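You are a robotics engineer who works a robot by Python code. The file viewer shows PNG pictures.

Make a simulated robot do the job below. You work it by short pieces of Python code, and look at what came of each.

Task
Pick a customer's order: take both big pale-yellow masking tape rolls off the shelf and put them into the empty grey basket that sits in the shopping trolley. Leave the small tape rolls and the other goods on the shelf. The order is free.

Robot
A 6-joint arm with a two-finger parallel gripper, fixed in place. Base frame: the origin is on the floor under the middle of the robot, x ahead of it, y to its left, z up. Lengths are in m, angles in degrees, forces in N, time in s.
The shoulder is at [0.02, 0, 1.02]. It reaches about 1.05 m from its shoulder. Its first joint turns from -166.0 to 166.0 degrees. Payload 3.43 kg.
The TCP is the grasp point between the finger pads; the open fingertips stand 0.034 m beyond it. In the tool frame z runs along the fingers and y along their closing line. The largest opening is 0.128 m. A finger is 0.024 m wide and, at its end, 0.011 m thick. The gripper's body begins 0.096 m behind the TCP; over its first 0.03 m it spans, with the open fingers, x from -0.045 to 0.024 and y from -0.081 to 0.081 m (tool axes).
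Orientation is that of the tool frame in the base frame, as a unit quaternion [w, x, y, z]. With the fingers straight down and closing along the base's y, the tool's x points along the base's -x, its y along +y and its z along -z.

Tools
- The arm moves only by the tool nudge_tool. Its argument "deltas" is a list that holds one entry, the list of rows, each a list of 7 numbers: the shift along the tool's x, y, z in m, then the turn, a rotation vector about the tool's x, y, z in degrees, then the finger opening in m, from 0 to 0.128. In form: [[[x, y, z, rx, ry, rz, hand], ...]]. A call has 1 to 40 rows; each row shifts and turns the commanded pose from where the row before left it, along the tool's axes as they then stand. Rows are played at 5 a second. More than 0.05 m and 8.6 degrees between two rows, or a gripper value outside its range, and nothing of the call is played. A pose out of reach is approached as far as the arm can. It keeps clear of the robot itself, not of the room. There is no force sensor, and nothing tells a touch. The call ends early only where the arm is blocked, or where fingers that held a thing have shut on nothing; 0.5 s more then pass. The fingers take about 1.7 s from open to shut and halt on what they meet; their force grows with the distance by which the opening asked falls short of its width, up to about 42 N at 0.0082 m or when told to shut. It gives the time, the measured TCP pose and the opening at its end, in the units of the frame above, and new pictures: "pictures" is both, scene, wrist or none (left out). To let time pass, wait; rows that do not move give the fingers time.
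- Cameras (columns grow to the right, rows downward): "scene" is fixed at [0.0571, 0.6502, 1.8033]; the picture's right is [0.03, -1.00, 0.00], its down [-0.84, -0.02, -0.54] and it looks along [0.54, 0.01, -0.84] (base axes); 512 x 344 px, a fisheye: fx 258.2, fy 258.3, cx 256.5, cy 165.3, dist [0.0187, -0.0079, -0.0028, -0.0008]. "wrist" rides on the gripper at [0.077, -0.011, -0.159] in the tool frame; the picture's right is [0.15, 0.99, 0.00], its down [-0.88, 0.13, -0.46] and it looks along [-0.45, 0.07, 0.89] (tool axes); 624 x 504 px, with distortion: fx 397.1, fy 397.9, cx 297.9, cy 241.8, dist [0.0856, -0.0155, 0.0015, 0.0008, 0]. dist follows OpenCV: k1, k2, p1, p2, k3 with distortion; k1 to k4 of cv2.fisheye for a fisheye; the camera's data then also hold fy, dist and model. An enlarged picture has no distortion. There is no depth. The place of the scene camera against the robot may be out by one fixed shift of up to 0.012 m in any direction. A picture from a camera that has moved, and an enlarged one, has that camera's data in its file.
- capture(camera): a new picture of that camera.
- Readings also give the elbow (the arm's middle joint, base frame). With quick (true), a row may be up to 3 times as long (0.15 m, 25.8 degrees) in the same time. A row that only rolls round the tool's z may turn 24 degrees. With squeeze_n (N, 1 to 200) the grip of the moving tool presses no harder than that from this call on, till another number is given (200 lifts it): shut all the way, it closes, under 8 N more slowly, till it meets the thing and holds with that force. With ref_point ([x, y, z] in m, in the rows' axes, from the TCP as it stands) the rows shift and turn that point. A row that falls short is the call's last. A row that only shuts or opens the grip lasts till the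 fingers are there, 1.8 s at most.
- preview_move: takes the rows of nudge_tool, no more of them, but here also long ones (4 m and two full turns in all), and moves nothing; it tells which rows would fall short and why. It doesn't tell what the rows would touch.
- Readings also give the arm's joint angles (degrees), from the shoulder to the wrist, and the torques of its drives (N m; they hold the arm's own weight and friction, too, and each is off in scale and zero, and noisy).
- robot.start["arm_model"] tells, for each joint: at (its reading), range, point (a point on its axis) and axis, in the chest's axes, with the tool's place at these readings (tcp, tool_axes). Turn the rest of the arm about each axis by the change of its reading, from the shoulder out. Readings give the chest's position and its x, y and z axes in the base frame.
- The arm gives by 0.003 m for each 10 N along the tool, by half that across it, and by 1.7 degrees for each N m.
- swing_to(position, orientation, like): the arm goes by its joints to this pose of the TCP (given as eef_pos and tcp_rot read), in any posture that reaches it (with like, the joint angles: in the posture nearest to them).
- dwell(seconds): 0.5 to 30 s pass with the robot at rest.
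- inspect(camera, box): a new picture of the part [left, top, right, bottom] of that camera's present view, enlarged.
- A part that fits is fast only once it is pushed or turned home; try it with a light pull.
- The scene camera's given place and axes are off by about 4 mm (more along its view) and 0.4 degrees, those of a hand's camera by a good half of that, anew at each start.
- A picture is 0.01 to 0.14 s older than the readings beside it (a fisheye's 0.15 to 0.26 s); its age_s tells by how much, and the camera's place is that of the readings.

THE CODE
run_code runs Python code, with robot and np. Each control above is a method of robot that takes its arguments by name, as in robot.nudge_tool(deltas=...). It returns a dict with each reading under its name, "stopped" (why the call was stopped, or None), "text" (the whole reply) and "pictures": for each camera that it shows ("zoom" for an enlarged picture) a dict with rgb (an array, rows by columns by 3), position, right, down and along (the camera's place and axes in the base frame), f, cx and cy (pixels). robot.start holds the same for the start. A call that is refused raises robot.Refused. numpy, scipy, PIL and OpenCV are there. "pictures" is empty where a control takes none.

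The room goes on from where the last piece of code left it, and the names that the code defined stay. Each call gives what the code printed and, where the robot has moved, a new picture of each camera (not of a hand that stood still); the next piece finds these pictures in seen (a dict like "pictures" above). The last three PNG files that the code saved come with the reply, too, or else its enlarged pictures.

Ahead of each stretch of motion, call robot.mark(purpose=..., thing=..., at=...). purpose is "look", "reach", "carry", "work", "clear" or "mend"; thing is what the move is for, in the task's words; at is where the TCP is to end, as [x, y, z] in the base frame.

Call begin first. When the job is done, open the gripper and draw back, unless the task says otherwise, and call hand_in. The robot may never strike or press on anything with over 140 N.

Request:
begin()

```text
The code runs in /workdir/runs/start0.
t: 0.0
eef_pos: [0.3343, -0.0294, 1.2815]
tcp_rot: [0.0, 0.0, 1.0, 0.0]
gripper_width: 0.1281
joint angles: [5.1, -15.8, 0.0, 94.1, 0.0, 101.6, -5.1]
joint torques: [-0.64, -5.11, 0.07, -10.71, -0.01, 0.05, -0.01]
elbow: [-0.0489, 0.0058, 1.4152]
chest position: [-0.0004, -0.001, 1.0189]
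chest axes: [[1.0, 0.0, -0.0001], [0.0, 1.0, 0.0], [0.0001, 0.0, 1.0]]
at 0 s; pictures: scene, wrist
```

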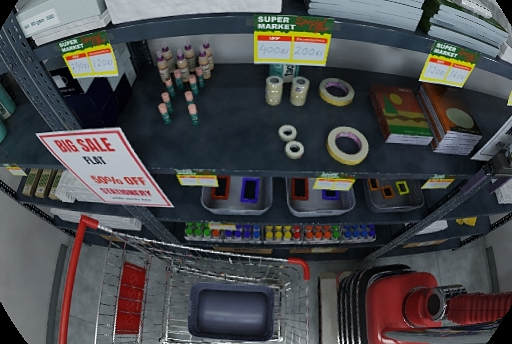

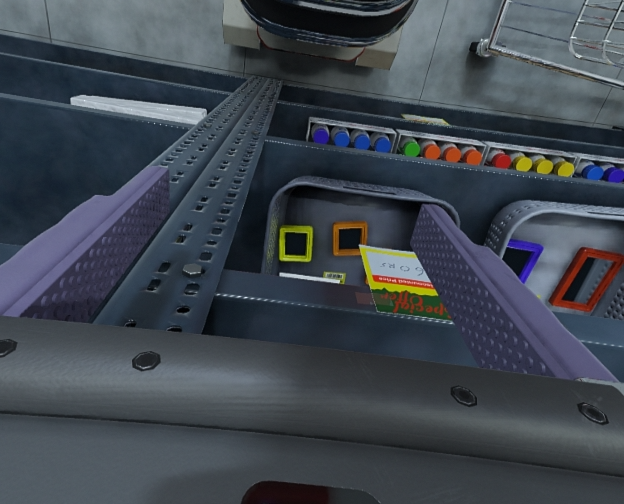

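```python
import json
s=robot.start
print({k:(v if k!='pictures' else None) for k,v in s.items()})
for k,v in s['pictures'].items(): print(k,{a:b for a,b in v.items() if a!='rgb'})
from PIL import Image
r=robot.inspect(camera='scene',box=[250,40,420,200]); Image.fromarray(r['pictures']['zoom']['rgb']).save('a.png'); z1=r['pictures']['zoom']
print({a:b for a,b in z1.items() if a!='rgb'}, z1['rgb'].shape)
r=robot.inspect(camera='scene',box=[130,200,350,344]); Image.fromarray(r['pictures']['zoom']['rgb']).save('b.png'); z2=r['pictures']['zoom']
Image.fromarray(s['pictures']['scene']['rgb']).resize((1536,1032),Image.LANCZOS).save('c.png')
```

```text
{'stopped': None, 'text': 't: 0.0\neef_pos: [0.3343, -0.0294, 1.2815]\ntcp_rot: [0.0, 0.0, 1.0, 0.0]\ngripper_width: 0.1281\njoint angles: [5.1, -15.8, 0.0, 94.1, 0.0, 101.6, -5.1]\njoint torques: [-0.64, -5.11, 0.07, -10.71, -0.01, 0.05, -0.01]\nelbow: [-0.0489, 0.0058, 1.4152]\nchest position: [-0.0004, -0.001, 1.0189]\nchest axes: [[1.0, 0.0, -0.0001], [0.0, 1.0, 0.0], [0.0001, 0.0, 1.0]]', 't': 0.0, 'eef_pos': [0.3343, -0.0294, 1.2815], 'tcp_rot': [0.0, 0.0, 1.0, 0.0], 'gripper_width': 0.1281, 'joint angles': [5.1, -15.8, 0.0, 94.1, 0.0, 101.6, -5.1], 'joint torques': [-0.64, -5.11, 0.07, -10.71, -0.01, 0.05, -0.01], 'elbow': [-0.0489, 0.0058, 1.4152], 'chest position': [-0.0004, -0.001, 1.0189], 'chest axes': [[1.0, 0.0, -0.0001], [0.0, 1.0, 0.0], [0.0001, 0.0, 1.0]], 'pictures': None, 'arm_model': {'at': [5.09, -15.78, 0.0, 94.14, -0.03, 101.61, -5.07], 'range': [[-164.0, 164.0], [-84.0, 118.0], [0.0, 0.0], [2.0, 147.0], [-164.0, 164.0], [-115.0, 115.0], [-172.0, 172.0]], 'point': [[0.0199, 0.0, -0.1735], [0.0199, 0.0, 0.0015], [-0.0125, 0.0029, 0.1165], [-0.0497, 0.0062, 0.3957], [0.0676, -0.0043, 0.4609], [0.334, -0.028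, 0.5161], [0.3341, -0.0281, 0.4461]], 'axis': [[0.0001, 0.0, -1.0], [0.0887, 0.9961, 0.0], [0.0, 0.0, 0.0], [0.0887, 0.9961, 0.0], [0.9755, -0.0869, 0.2019], [0.0888, 0.996, -0.0004], [0.0006, -0.0005, -1.0]], 'slides': [False, False, False, False, False, False, False], 'tcp': [0.3342, -0.0281, 0.2651], 'tool_axes': [[-1.0, 0.0004, -0.0006], [0.0004, 1.0, -0.0005], [0.0006, -0.0005, -1.0]]}}
scene {'position': array([0.0571, 0.6502, 1.8033]), 'right': array([ 0.0273, -0.9996,  0.    ]), 'down': array([-0.8437, -0.023 , -0.5363]), 'along': array([ 0.5361,  0.0146, -0.844 ]), 'f': 258.2, 'cx': 256.5, 'cy': 165.3, 'fy': 258.3, 'dist': array([ 0.0187, -0.0079, -0.0028, -0.0008]), 'model': 'fisheye', 'age_s': 0.209}
wrist {'position': array([ 0.2593, -0.0383,  1.4404]), 'right': array([-1.457e-01,  9.893e-01,  3.000e-04]), 'down': array([0.8807, 0.1296, 0.4556]), 'along': array([ 0.4506,  0.0667, -0.8902]), 'f': 397.1, 'cx': 297.9, 'cy': 241.8, 'fy': 397.9, 'dist': array([ 0.0856, -0.0155,  0.0015,  0.0008,  0.    ]), 'model': 'radial', 'age_s': 0.028}
{'position': array([0.0571, 0.6502, 1.8033]), 'right': array([ 0.0273, -0.9996,  0.    ]), 'down': array([-0.8437, -0.023 , -0.5363]), 'along': array([ 0.5361,  0.0146, -0.844 ]), 'f': 616.3, 'cx': 16.5, 'cy': 397.6, 'age_s': 0.209} (512, 512, 3)
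at 0 s; pictures: a.png, b.png, c.png
```

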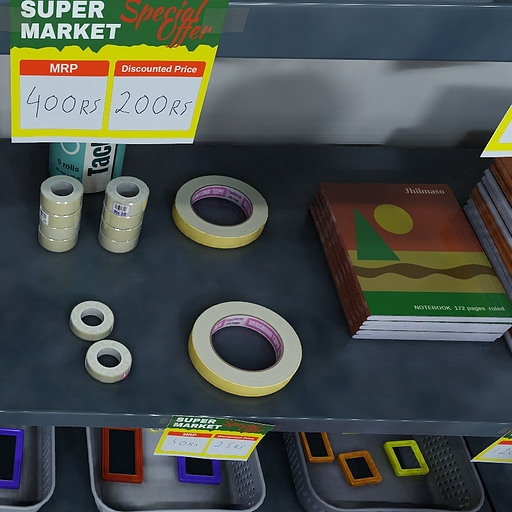

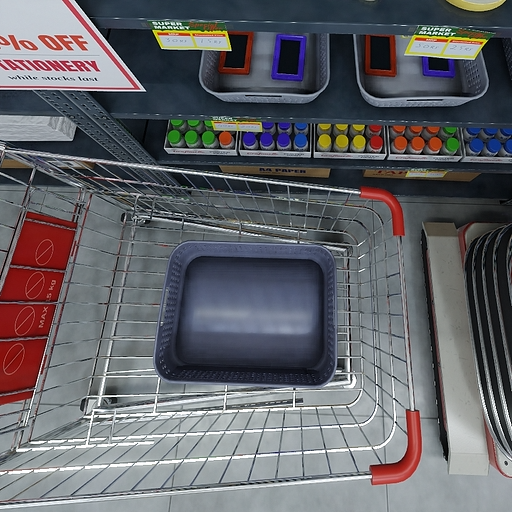

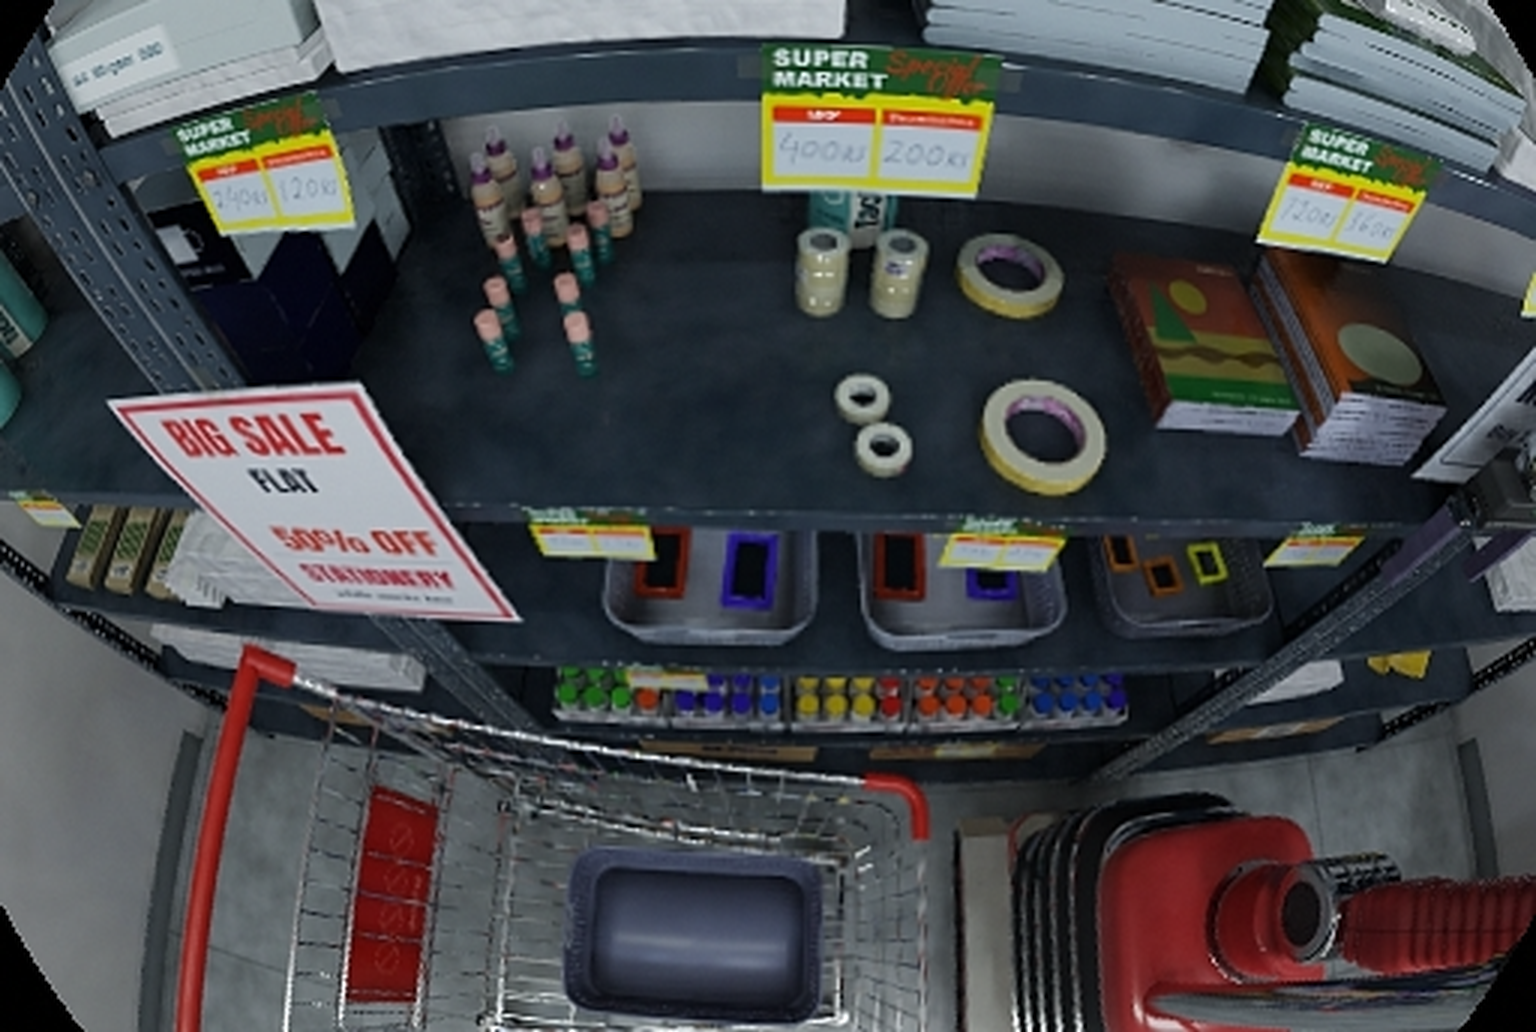

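```python
import cv2
def zoom(cam,box,name):
    r=robot.inspect(camera=cam,box=box); z=r['pictures']['zoom']
    im=Image.fromarray(z['rgb']); im=im.resize((im.width*2,im.height*2),Image.LANCZOS); im.save(name)
    print(name,{a:b for a,b in z.items() if a!='rgb'},z['rgb'].shape)
    return z
def ray(p,u,v):
    fy=p.get('fy',p['f'])
    K=np.array([[p['f'],0,p['cx']],[0,fy,p['cy']],[0,0,1.]])
    pt=np.array([[[u,v]]],float)
    if p.get('model')=='fisheye': x=cv2.fisheye.undistortPoints(pt,K,np.array(p['dist'],float))[0,0]
    elif p.get('model')=='radial': x=cv2.undistortPoints(pt,K,np.array(p['dist'],float))[0,0]
    else: x=np.array([(u-p['cx'])/p['f'],(v-p['cy'])/fy])
    d=x[0]*np.array(p['right'])+x[1]*np.array(p['down'])+np.array(p['along'])
    return np.array(p['position']),d/np.linalg.norm(d)
def tri(*rs):
    A=np.zeros((3,3));b=np.zeros(3)
    for o,d in rs:
        M=np.eye(3)-np.outer(d,d);A+=M;b+=M@o
    x=np.linalg.solve(A,b)
    return x,[float(np.linalg.norm(np.cross(x-o,d))) for o,d in rs]
def onp(r,ax,val):
    o,d=r; return o+d*(val-o[ax])/d[ax]
def r2(p,u,v): return ray(p,(u+.5)/2-.5,(v+.5)/2-.5)
zs=zoom('scene',[400,130,490,220],'a.png')
zw=zoom('wrist',[260,170,470,380],'b.png')
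zw2=zoom('wrist',[80,170,290,380],'c.png')
```

```text
a.png {'position': array([0.0571, 0.6502, 1.8033]), 'right': array([ 0.0273, -0.9996,  0.    ]), 'down': array([-0.8437, -0.023 , -0.5363]), 'along': array([ 0.5361,  0.0146, -0.844 ]), 'f': 770.0, 'cx': -476.0, 'cy': 213.8, 'age_s': 0.209} (512, 512, 3)
b.png {'position': array([ 0.2593, -0.0383,  1.4404]), 'right': array([-1.457e-01,  9.893e-01,  3.000e-04]), 'down': array([0.8807, 0.1296, 0.4556]), 'along': array([ 0.4506,  0.0667, -0.8902]), 'f': 961.2, 'cx': 152.9, 'cy': 172.9, 'age_s': 0.028} (503, 624, 3)
c.png {'position': array([ 0.2593, -0.0383,  1.4404]), 'right': array([-1.457e-01,  9.893e-01,  3.000e-04]), 'down': array([0.8807, 0.1296, 0.4556]), 'along': array([ 0.4506,  0.0667, -0.8902]), 'f': 960.8, 'cx': 579.2, 'cy': 172.9, 'age_s': 0.028} (503, 624, 3)
at 0 s; pictures: a.png, b.png, c.png
```

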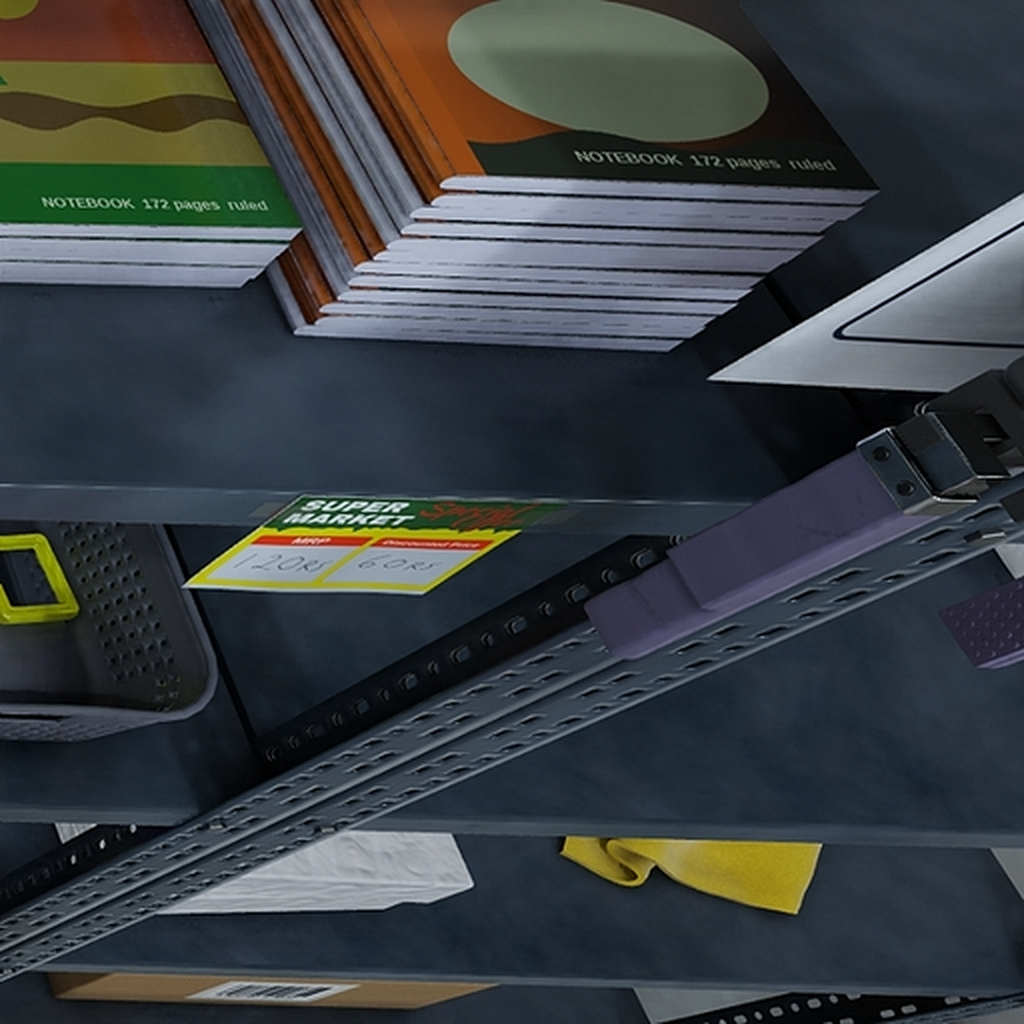

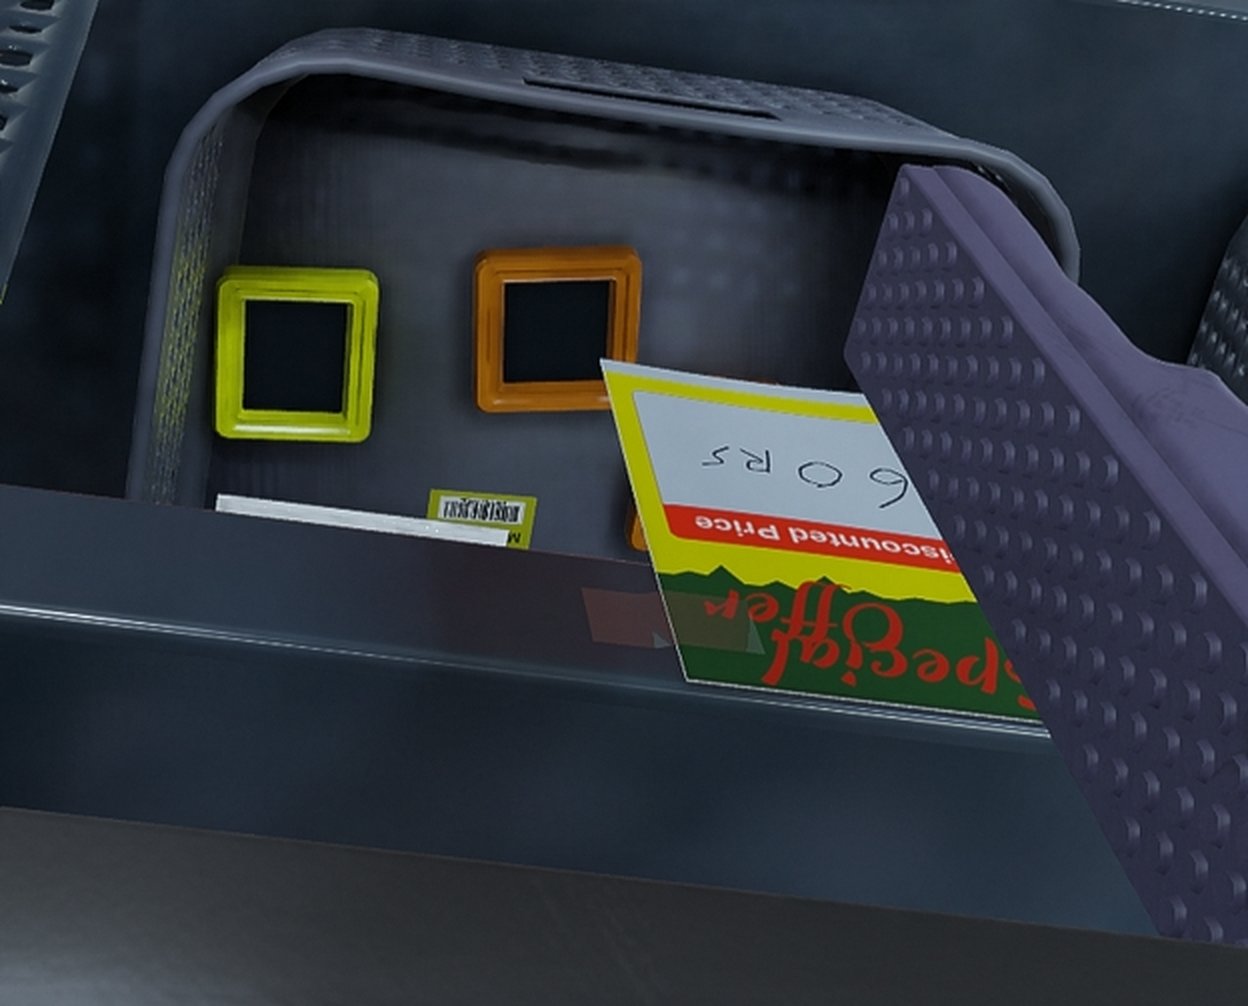

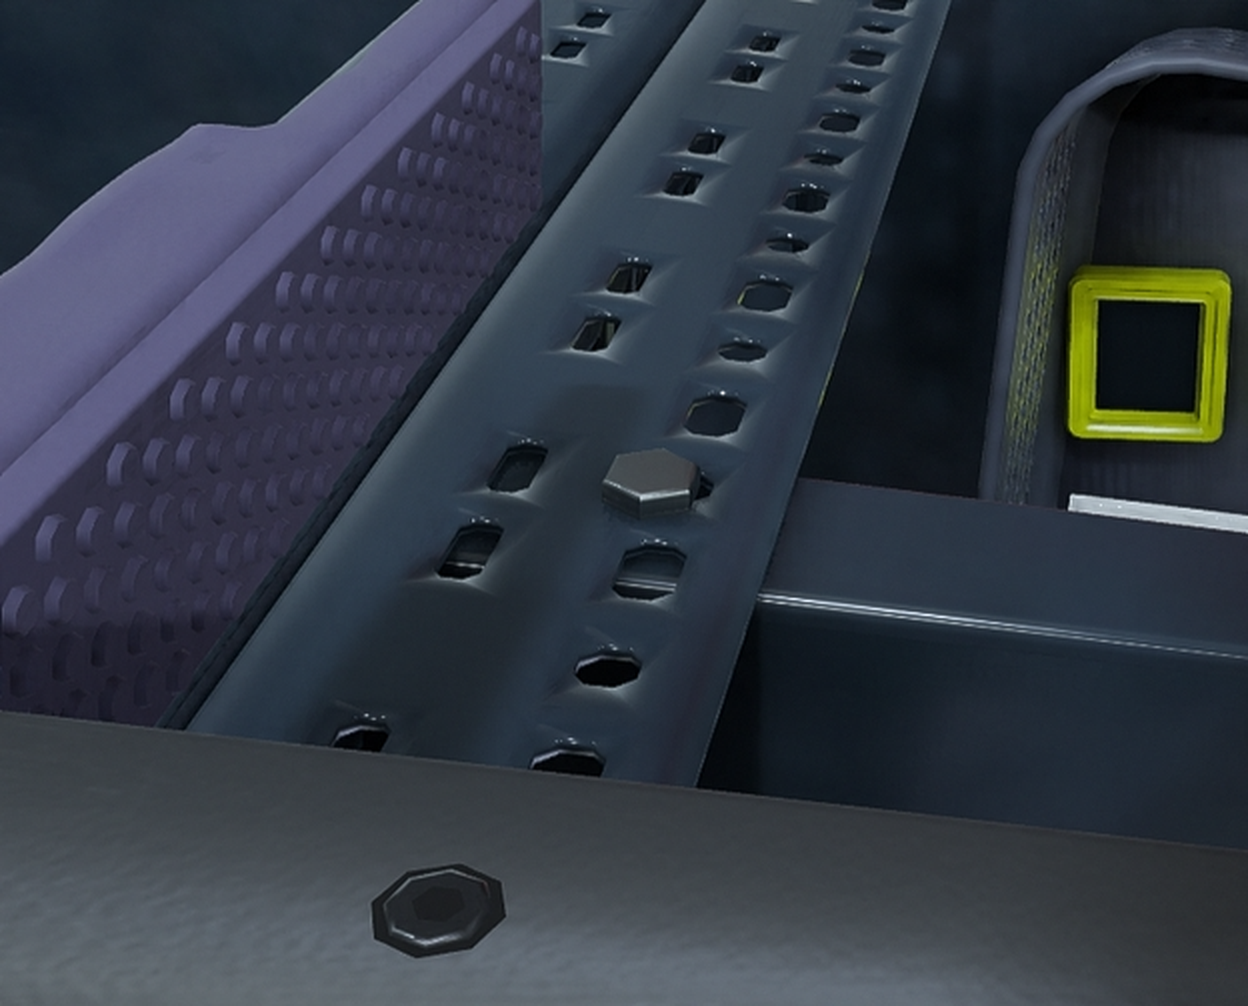

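```python
print('card br',tri(r2(zs,427,594),r2(zw,601,359)))
print('card tr',tri(r2(zs,570,503),r2(zw,687,681)))
print('0',tri(r2(zs,393,564),r2(zw,819,475)))
print('bolt',tri(r2(zs,985,537),r2(zw2,650,475)))
print('yellow',tri(r2(zs,30,578),r2(zw,296,354)))
# finger tip of robot in scene
def proj(p,X):
    d=np.array(X)-p['position']; c=np.array([d@p['right'],d@p['down'],d@p['along']])
    fy=p.get('fy',p['f']);K=np.array([[p['f'],0,p['cx']],[0,fy,p['cy']],[0,0,1.]])
    if p.get('model')=='fisheye': return cv2.fisheye.projectPoints(c.reshape(1,1,3),np.zeros(3),np.zeros(3),K,np.array(p['dist'],float))[0].ravel()
    D=np.array(p['dist'],float) if p.get('model')=='radial' else np.zeros(5)
    return cv2.projectPoints(c.reshape(1,1,3),np.zeros(3),np.zeros(3),K,D)[0].ravel()
for dx in(-.012,.012):
  for dy in (.064,.075,-.064):
    print(dx,dy,proj(zs,[.3343+dx,-.0294+dy,1.2815-.034])*2+.5, proj(zw,[.3343+dx,-.0294+dy,1.2815-.034])*2+.5)
za=zoom('scene',[310,110,390,190],'a.png')
zb=zoom('scene',[300,55,375,130],'b.png')
zc=zoom('scene',[230,0,500,130],'c.png')
```

```text
card br (array([0.38979012, 0.02848956, 1.16899179]), [0.002076268043685924, 0.0020762680436859104])
card tr (array([0.3920127 , 0.02856199, 1.24942877]), [0.002235861175892636, 0.0022358611758926204])
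0 (array([0.39265801, 0.05927043, 1.19205076]), [0.00230769019808233, 0.0023076901980824387])
bolt (array([ 0.35317076, -0.070326  ,  1.29264653]), [0.00028207334715519823, 0.0002820733471550921])
yellow (array([0.54818404, 0.00118065, 0.87290198]), [0.0015247807888295636, 0.0015247807888296267])
-0.012 0.064 [640.43810545 654.35156331] [896.07602214 131.02232608]
-0.012 0.075 [611.90607065 653.64451405] [995.67283919 145.11310494]
-0.012 -0.064 [973.56943195 662.60685459] [-317.56917991  -40.68201807]
0.012 0.064 [608.78146612 598.92714593] [835.36573136 330.11698272]
0.012 0.075 [580.854313  598.2493476] [930.19372039 342.82931178]
0.012 -0.064 [934.82733473 606.84035292] [-317.4508545  175.5741738]
a.png {'position': array([0.0571, 0.6502, 1.8033]), 'right': array([ 0.0273, -0.9996,  0.    ]), 'down': array([-0.8437, -0.023 , -0.5363]), 'along': array([ 0.5361,  0.0146, -0.844 ]), 'f': 1403.6, 'cx': -295.6, 'cy': 349.0, 'age_s': 0.209} (512, 512, 3)
b.png {'position': array([0.0571, 0.6502, 1.8033]), 'right': array([ 0.0273, -0.9996,  0.    ]), 'down': array([-0.8437, -0.023 , -0.5363]), 'along': array([ 0.5361,  0.0146, -0.844 ]), 'f': 1441.3, 'cx': -246.5, 'cy': 708.6, 'age_s': 0.209} (512, 512, 3)
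c.png {'position': array([0.0571, 0.6502, 1.8033]), 'right': array([ 0.0273, -0.9996,  0.    ]), 'down': array([-0.8437, -0.023 , -0.5363]), 'along': array([ 0.5361,  0.0146, -0.844 ]), 'f': 226.2, 'cx': 26.7, 'cy': 484.9, 'age_s': 0.209} (512, 512, 3)
at 0 s; pictures: a.png, b.png, c.png
```

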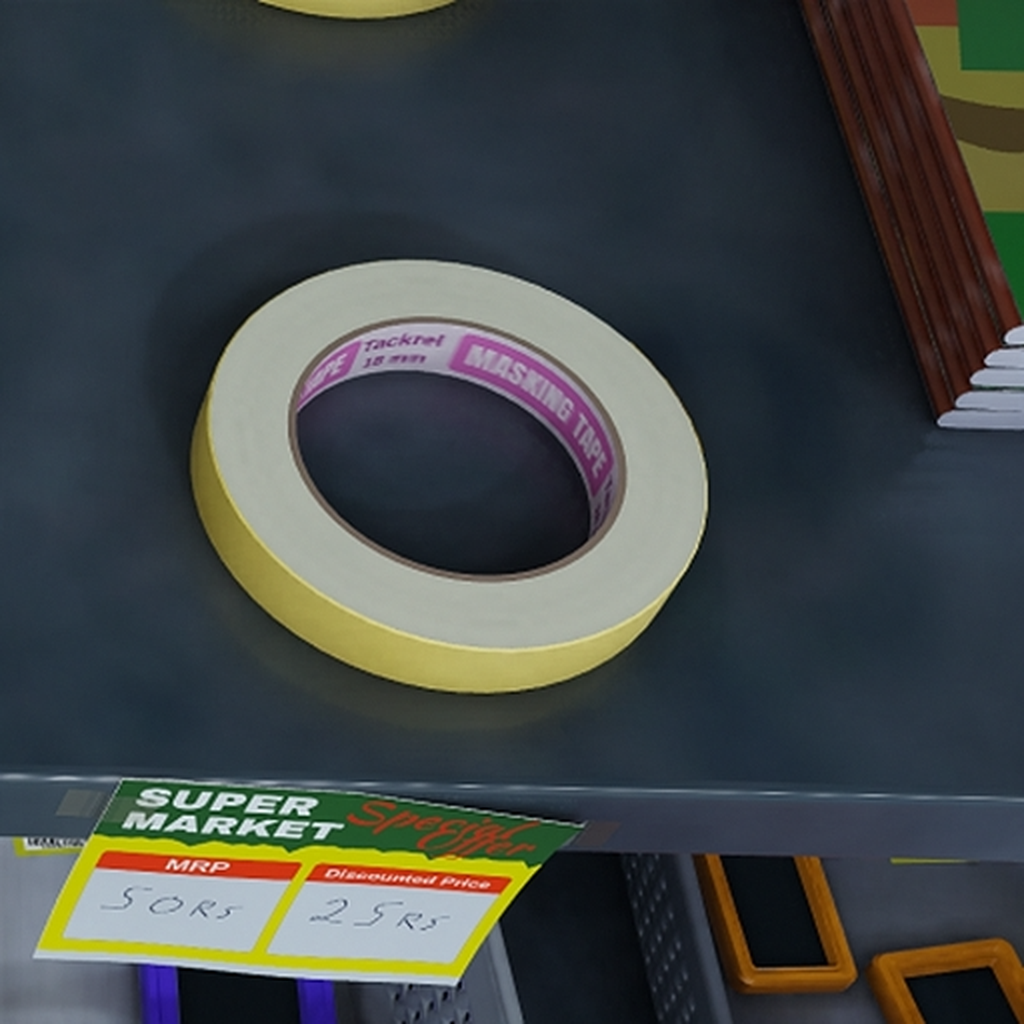

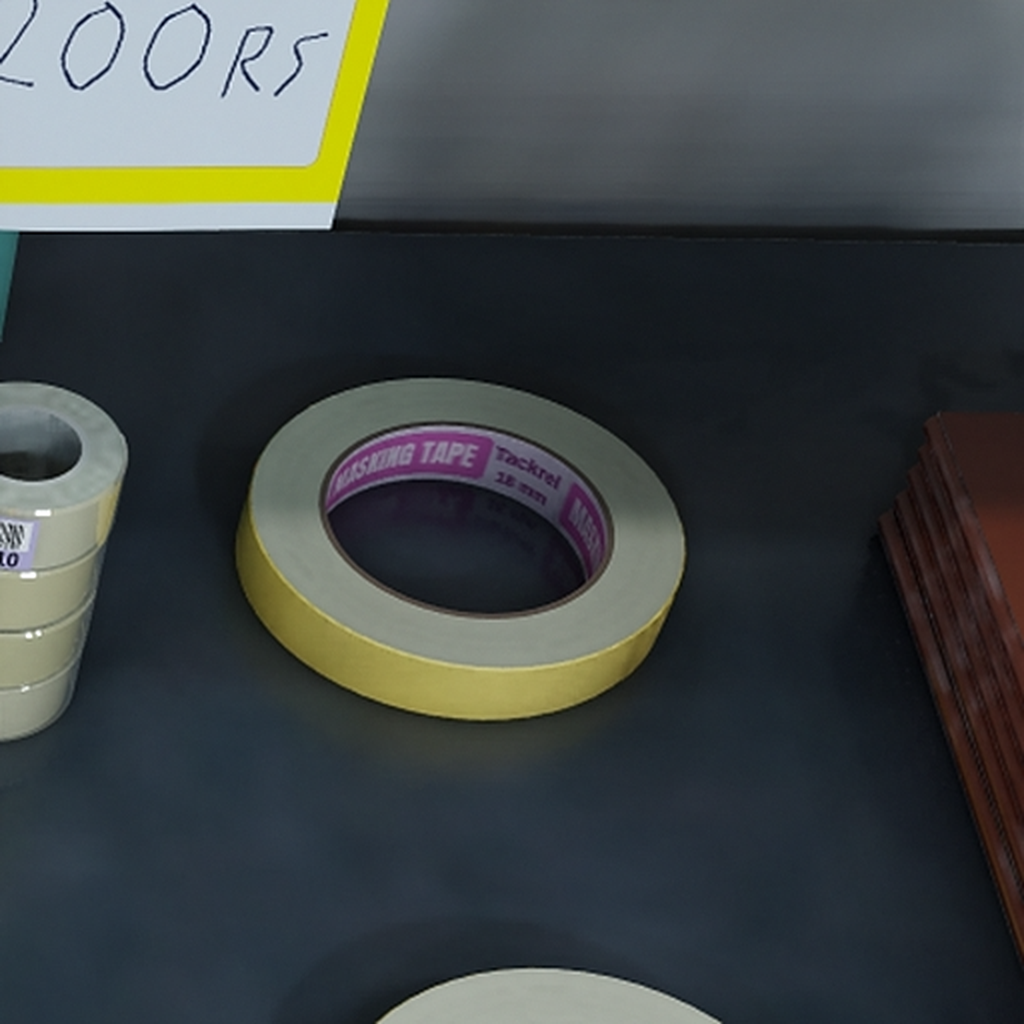

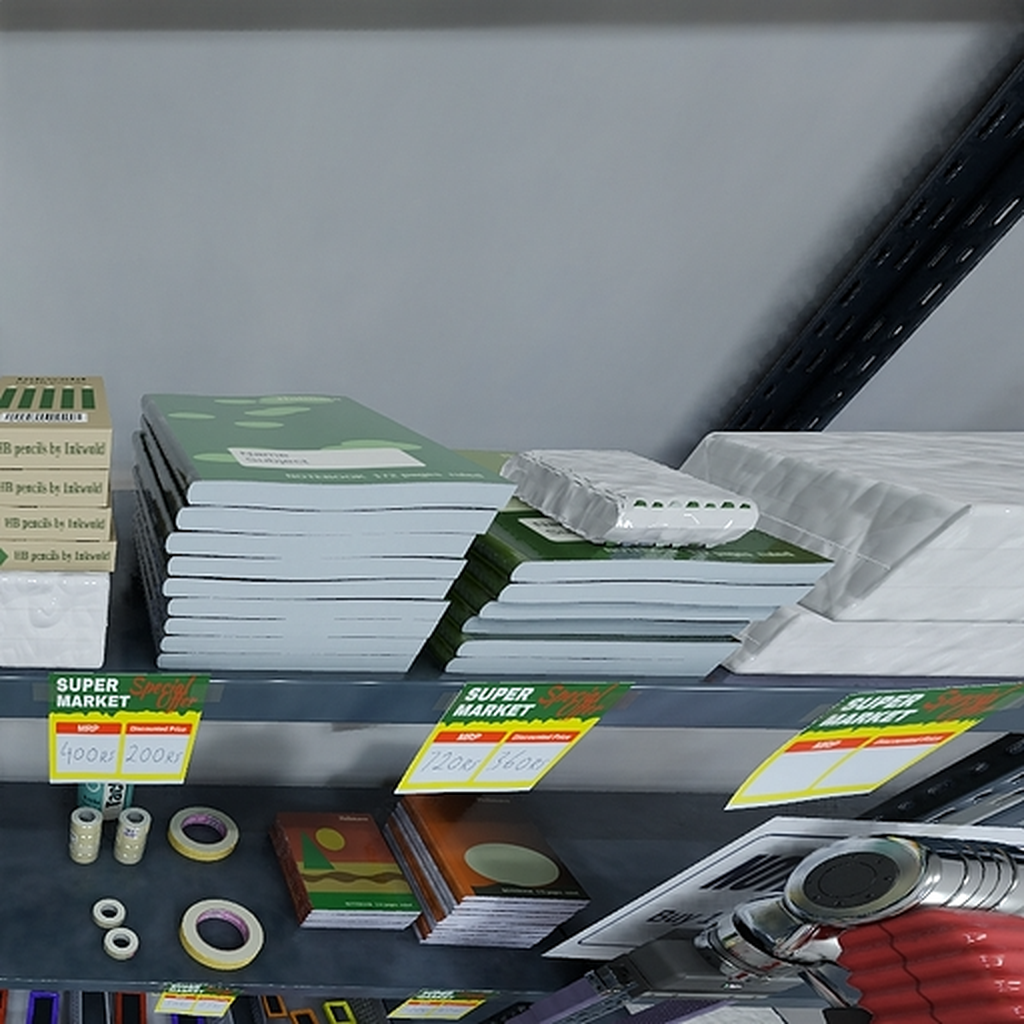

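```python
np.set_printoptions(precision=4,suppress=True)
from scipy.optimize import least_squares
def fitc(P):
    P=np.array(P)[:,:2];A=np.c_[2*P,np.ones(len(P))];s=np.linalg.lstsq(A,(P**2).sum(1),rcond=None)[0]
    c=s[:2];R=np.sqrt(s[2]+c@c);return c,R,np.std(np.linalg.norm(P-c,axis=1))
ZS=1.251
A_out=[(410,260),(708,490),(520,649),(207,420),(270,300),(600,318),(660,597),(300,580)]
A_in=[(430,322),(621,482),(490,576),(296,422)]
B_out=[(440,377),(685,545),(500,669),(249,500),(640,627),(320,610),(600,421),(310,410)]
B_in=[(445,425),(609,535),(485,613),(326,505)]
for nm,z,pts in(('Ao',za,A_out),('Ai',za,A_in),('Bo',zb,B_out),('Bi',zb,B_in)):
    print(nm,fitc([onp(r2(z,*p),2,ZS+.018) for p in pts]))
print('A bottom',onp(r2(za,490,693),2,ZS),onp(r2(za,515,649),2,ZS+.018))
print('edge',[onp(r2(za,*p),2,ZS) for p in[(10,775),(1000,798)]], [onp(r2(zs,*p),2,ZS) for p in[(10,485),(700,503)]])
print('edge wrist',[onp(r2(zw,*p),2,ZS) for p in[(5,610),(1040,735)]])
for nm,p in dict(top1=(30,672),top2=(430,680),bot1=(30,712),bot2=(430,722),c1bl=(50,782),c1br=(185,783),c1tr=(210,675),c2bl=(395,794),c2br=(530,790),c2tl=(462,683),c3=(725,808),sign1=(543,955),sign2=(775,817)).items():
    print(nm,onp(r2(zc,*p),0,.392))
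sc=robot.start['pictures']['scene']
for nm,p in dict(tl=(108,402),tr=(360,383),br=(521,619),bl=(270,612)).items():
    print('sale',nm,onp(ray(sc,p[0]/3,p[1]/3),0,.385))
print('small',[onp(ray(z1,*p),2,ZS+.018) for p in[(92,317),(108,358)]])
print('stacks base',[onp(ray(z1,*p),2,ZS) for p in[(58,237),(118,238),(137,240)]])
print('books',[onp(ray(z1,*p),2,ZS) for p in[(352,338),(308,207),(495,341)]])
print('back',onp(r2(zb,500,235),2,ZS))
```

```text
Ao (array([0.475 , 0.4113]), np.float64(0.05858127296680543), np.float64(0.00018664274283273458))
Ai (array([0.4751, 0.4107]), np.float64(0.038148856002072046), np.float64(7.2455698598317285e-06))
Bo (array([0.6961, 0.4046]), np.float64(0.058711850770059276), np.float64(0.0007070438354460551))
Bi (array([0.6961, 0.4046]), np.float64(0.03812799435390387), np.float64(3.906702366577142e-05))
A bottom [0.4163 0.4077 1.251 ] [0.4167 0.4077 1.269 ]
edge [array([0.3909, 0.5216, 1.251 ]), array([0.391 , 0.2965, 1.251 ])] [array([0.3908, 0.26  , 1.251 ]), array([ 0.3899, -0.0217,  1.251 ])]
edge wrist [array([ 0.3953, -0.0544,  1.251 ]), array([0.3953, 0.0734, 1.251 ])]
top1 [0.392  0.6755 1.6528]
top2 [0.392  0.4062 1.6511]
bot1 [0.392  0.6767 1.6261]
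bot2 [0.392  0.3868 1.6232]
c1bl [0.392  0.6626 1.5689]
c1br [0.392  0.5506 1.5701]
c1tr [0.392  0.5539 1.6524]
c2bl [0.392  0.3741 1.5631]
c2br [0.392  0.2681 1.5691]
c2tl [0.392  0.3837 1.6495]
c3 [0.392  0.0941 1.5551]
sign1 [0.392  0.0497 1.3378]
sign2 [0.392  0.0424 1.547 ]
sale tl [0.385  1.242  1.4162]
sale tr [0.385  0.9518 1.4248]
sale br [0.385  0.9424 1.0134]
sale bl [0.385  1.3299 0.9678]
small [array([0.5057, 0.5778, 1.269 ]), array([0.4494, 0.5629, 1.269 ])]
stacks base [array([0.6514, 0.6136, 1.251 ]), array([0.6517, 0.5374, 1.251 ]), array([0.6487, 0.5135, 1.251 ])]
books [array([0.4981, 0.2825, 1.251 ]), array([0.7167, 0.2828, 1.251 ]), array([0.4982, 0.1225, 1.251 ])]
back [0.8464 0.3668 1.251 ]
at 0 s; pictures: none, as the robot has not moved
```

```python
zk=zoom('scene',[175,265,325,344],'a.png')
zh=zoom('scene',[430,60,512,230],'b.png')
zt=zoom('wrist',[440,0,624,130],'c.png')
```

```text
a.png {'position': array([0.0571, 0.6502, 1.8033]), 'right': array([ 0.0273, -0.9996,  0.    ]), 'down': array([-0.8437, -0.023 , -0.5363]), 'along': array([ 0.5361,  0.0146, -0.844 ]), 'f': 716.6, 'cx': 279.5, 'cy': -196.1, 'age_s': 0.209} (512, 512, 3)
b.png {'position': array([0.0571, 0.6502, 1.8033]), 'right': array([ 0.0273, -0.9996,  0.    ]), 'down': array([-0.8437, -0.023 , -0.5363]), 'along': array([ 0.5361,  0.0146, -0.844 ]), 'f': 474.0, 'cx': -326.5, 'cy': 325.1, 'age_s': 0.209} (512, 512, 3)
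c.png {'position': array([ 0.2593, -0.0383,  1.4404]), 'right': array([-0.1457,  0.9893,  0.0003]), 'down': array([0.8807, 0.1296, 0.4556]), 'along': array([ 0.4506,  0.0667, -0.8902]), 'f': 1434.1, 'cx': -495.3, 'cy': 865.1, 'age_s': 0.028} (503, 624, 3)
at 0 s; pictures: a.png, b.png, c.png
```

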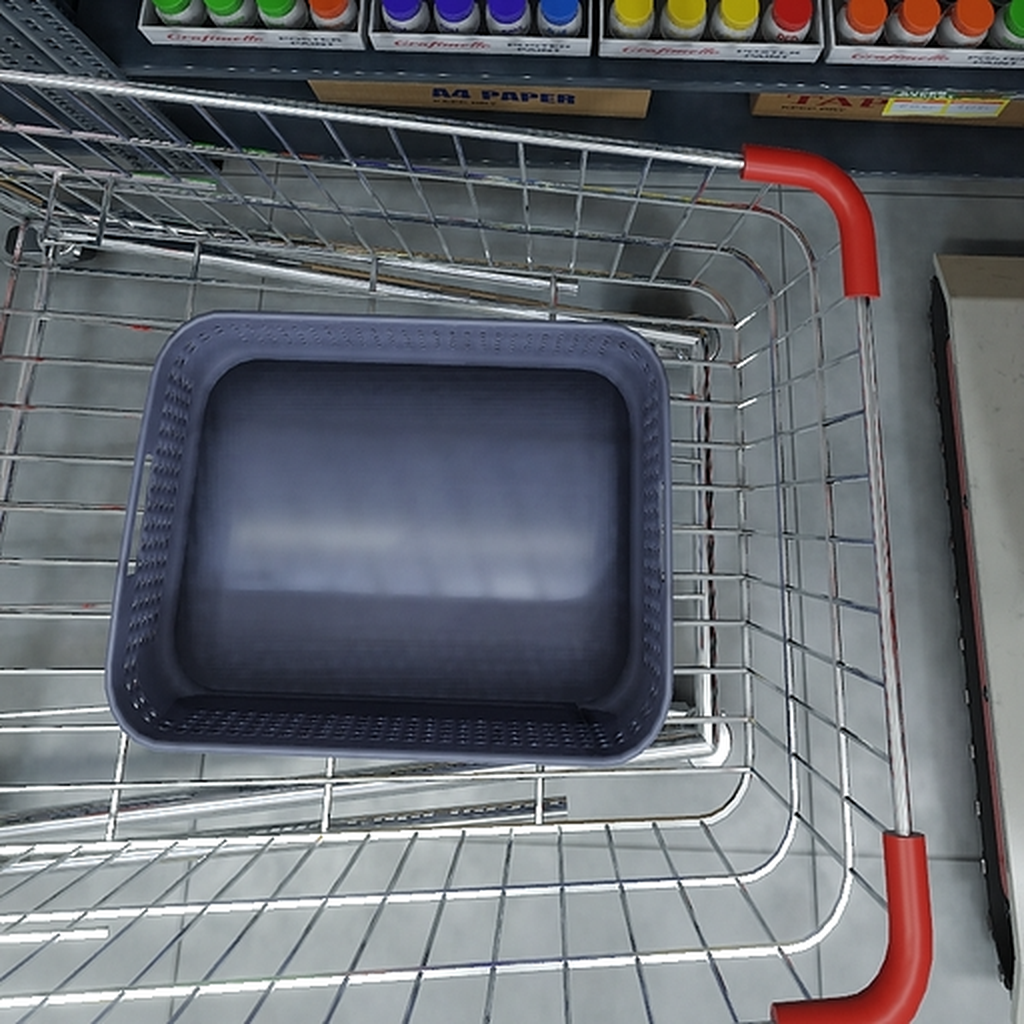

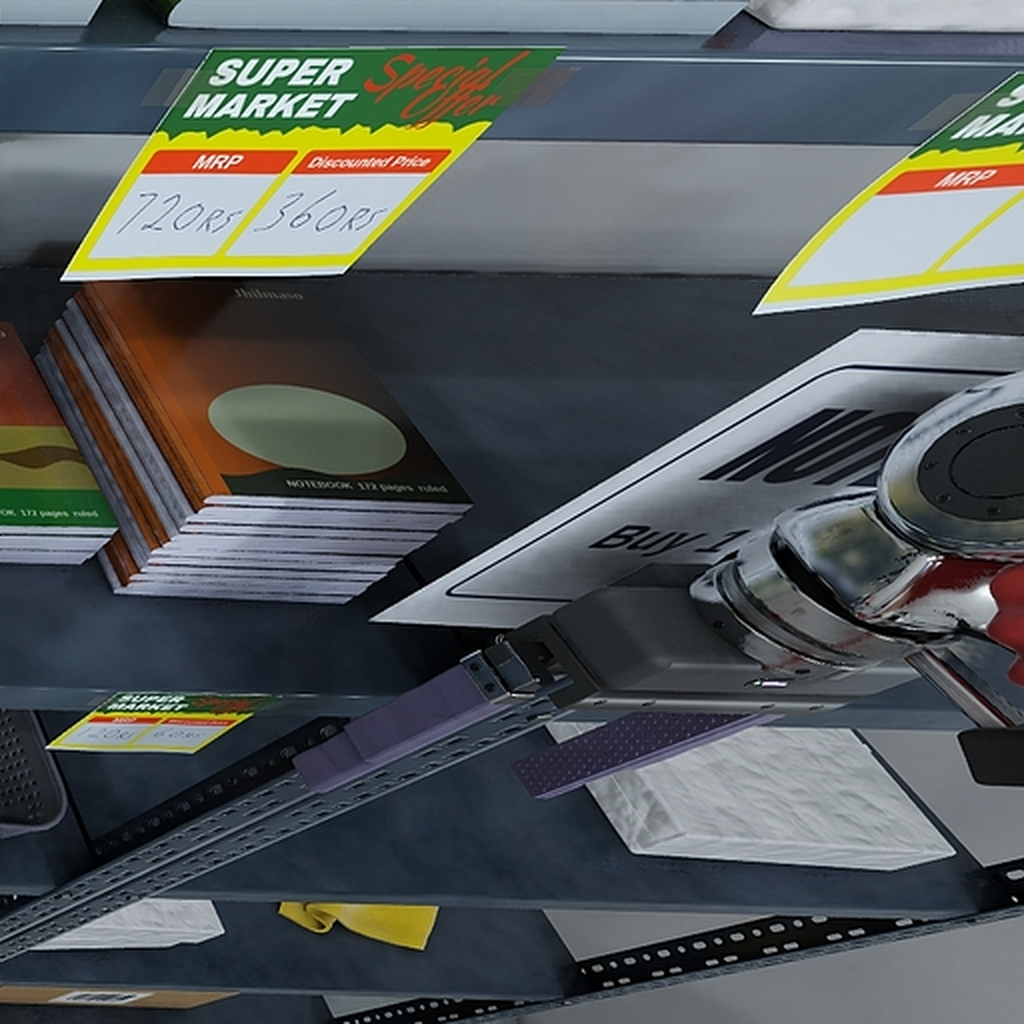

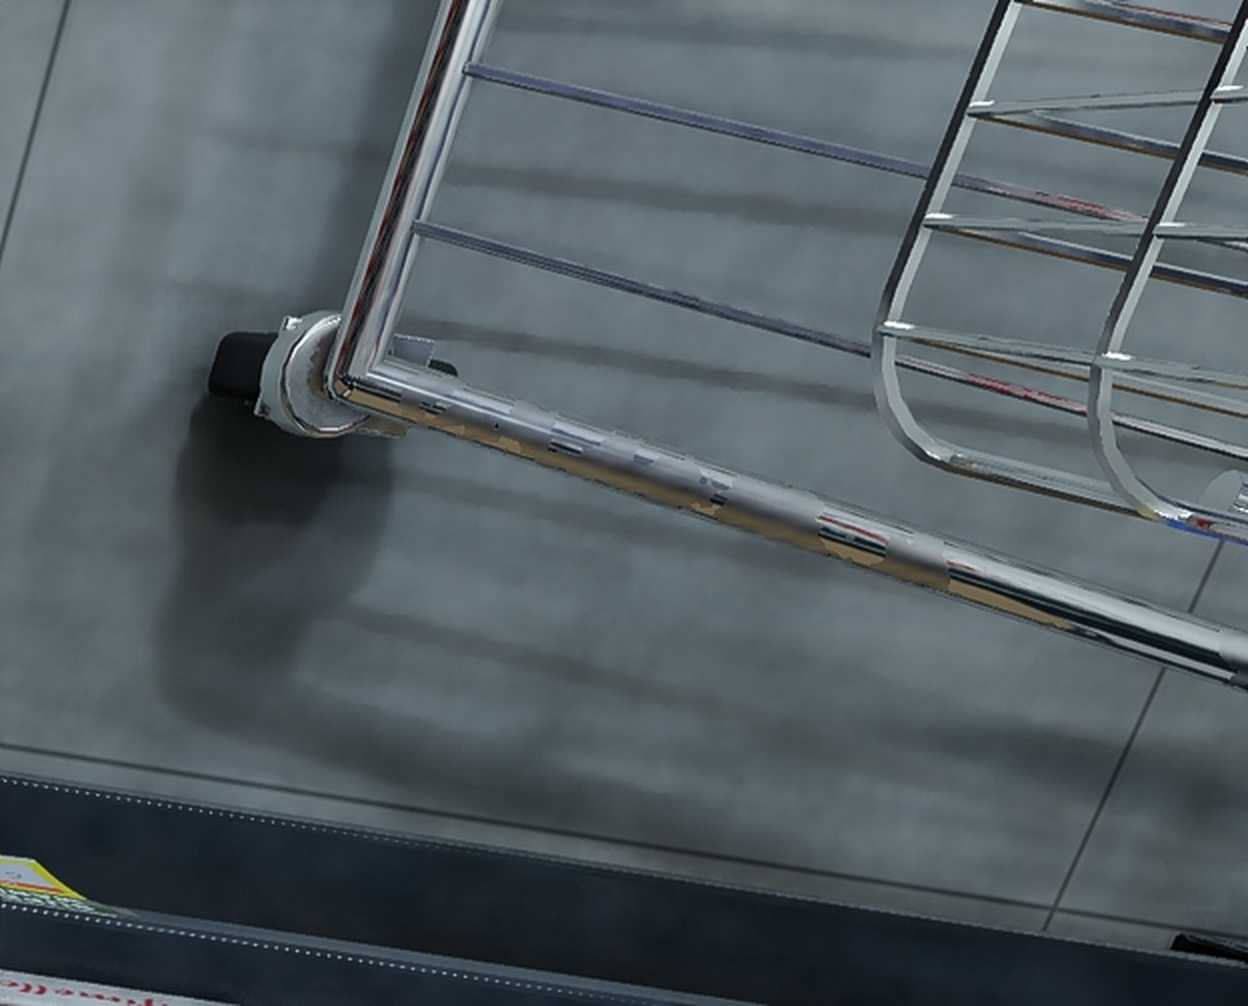

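```python
for a,b in [((737,327),(885,328)),((738,365),(928,220)),((740,405),(972,108)),((775,296),(1105,357)),((777,342),(1158,230)),((779,388),(1215,95)),((705,340),(345,385))]:
    print(tri(r2(zk,*a),r2(zt,*b)))
zk2=zoom('scene',[265,250,325,310],'a.png')
zt2=zoom('wrist',[560,0,624,130],'b.png')
zt3=zoom('wrist',[300,0,624,30],'c.png')
```

```text
(array([0.1945, 0.5094, 0.5022]), [0.00133993253958703, 0.0013399325395869151])
(array([0.1665, 0.5095, 0.5021]), [0.0008820950141826923, 0.0008820950141827418])
(array([0.1382, 0.5091, 0.5025]), [0.0007663505643518459, 0.0007663505643518533])
(array([0.2019, 0.4939, 0.6292]), [0.0005493474555518034, 0.0005493474555519182])
(array([0.1722, 0.4941, 0.6279]), [0.0012654262277730344, 0.0012654262277730318])
(array([0.1424, 0.4941, 0.6273]), [0.0011871647592234806, 0.0011871647592234622])
(array([0.2203, 0.5053, 0.1516]), [0.0035507492714506707, 0.003550749271450662])
a.png {'position': array([0.0571, 0.6502, 1.8033]), 'right': array([ 0.0273, -0.9996,  0.    ]), 'down': array([-0.8437, -0.023 , -0.5363]), 'along': array([ 0.5361,  0.0146, -0.844 ]), 'f': 1703.1, 'cx': -31.4, 'cy': -578.8, 'age_s': 0.209} (512, 512, 3)
b.png {'position': array([ 0.2593, -0.0383,  1.4404]), 'right': array([-0.1457,  0.9893,  0.0003]), 'down': array([0.8807, 0.1296, 0.4556]), 'along': array([ 0.4506,  0.0667, -0.8902]), 'f': 1623.7, 'cx': -666.6, 'cy': 938.4, 'age_s': 0.028} (503, 624, 3)
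c.png {'position': array([ 0.2593, -0.0383,  1.4404]), 'right': array([-0.1457,  0.9893,  0.0003]), 'down': array([0.8807, 0.1296, 0.4556]), 'along': array([ 0.4506,  0.0667, -0.8902]), 'f': 812.2, 'cx': -4.1, 'cy': 520.3, 'age_s': 0.028} (503, 624, 3)
at 0 s; pictures: a.png, b.png, c.png
```

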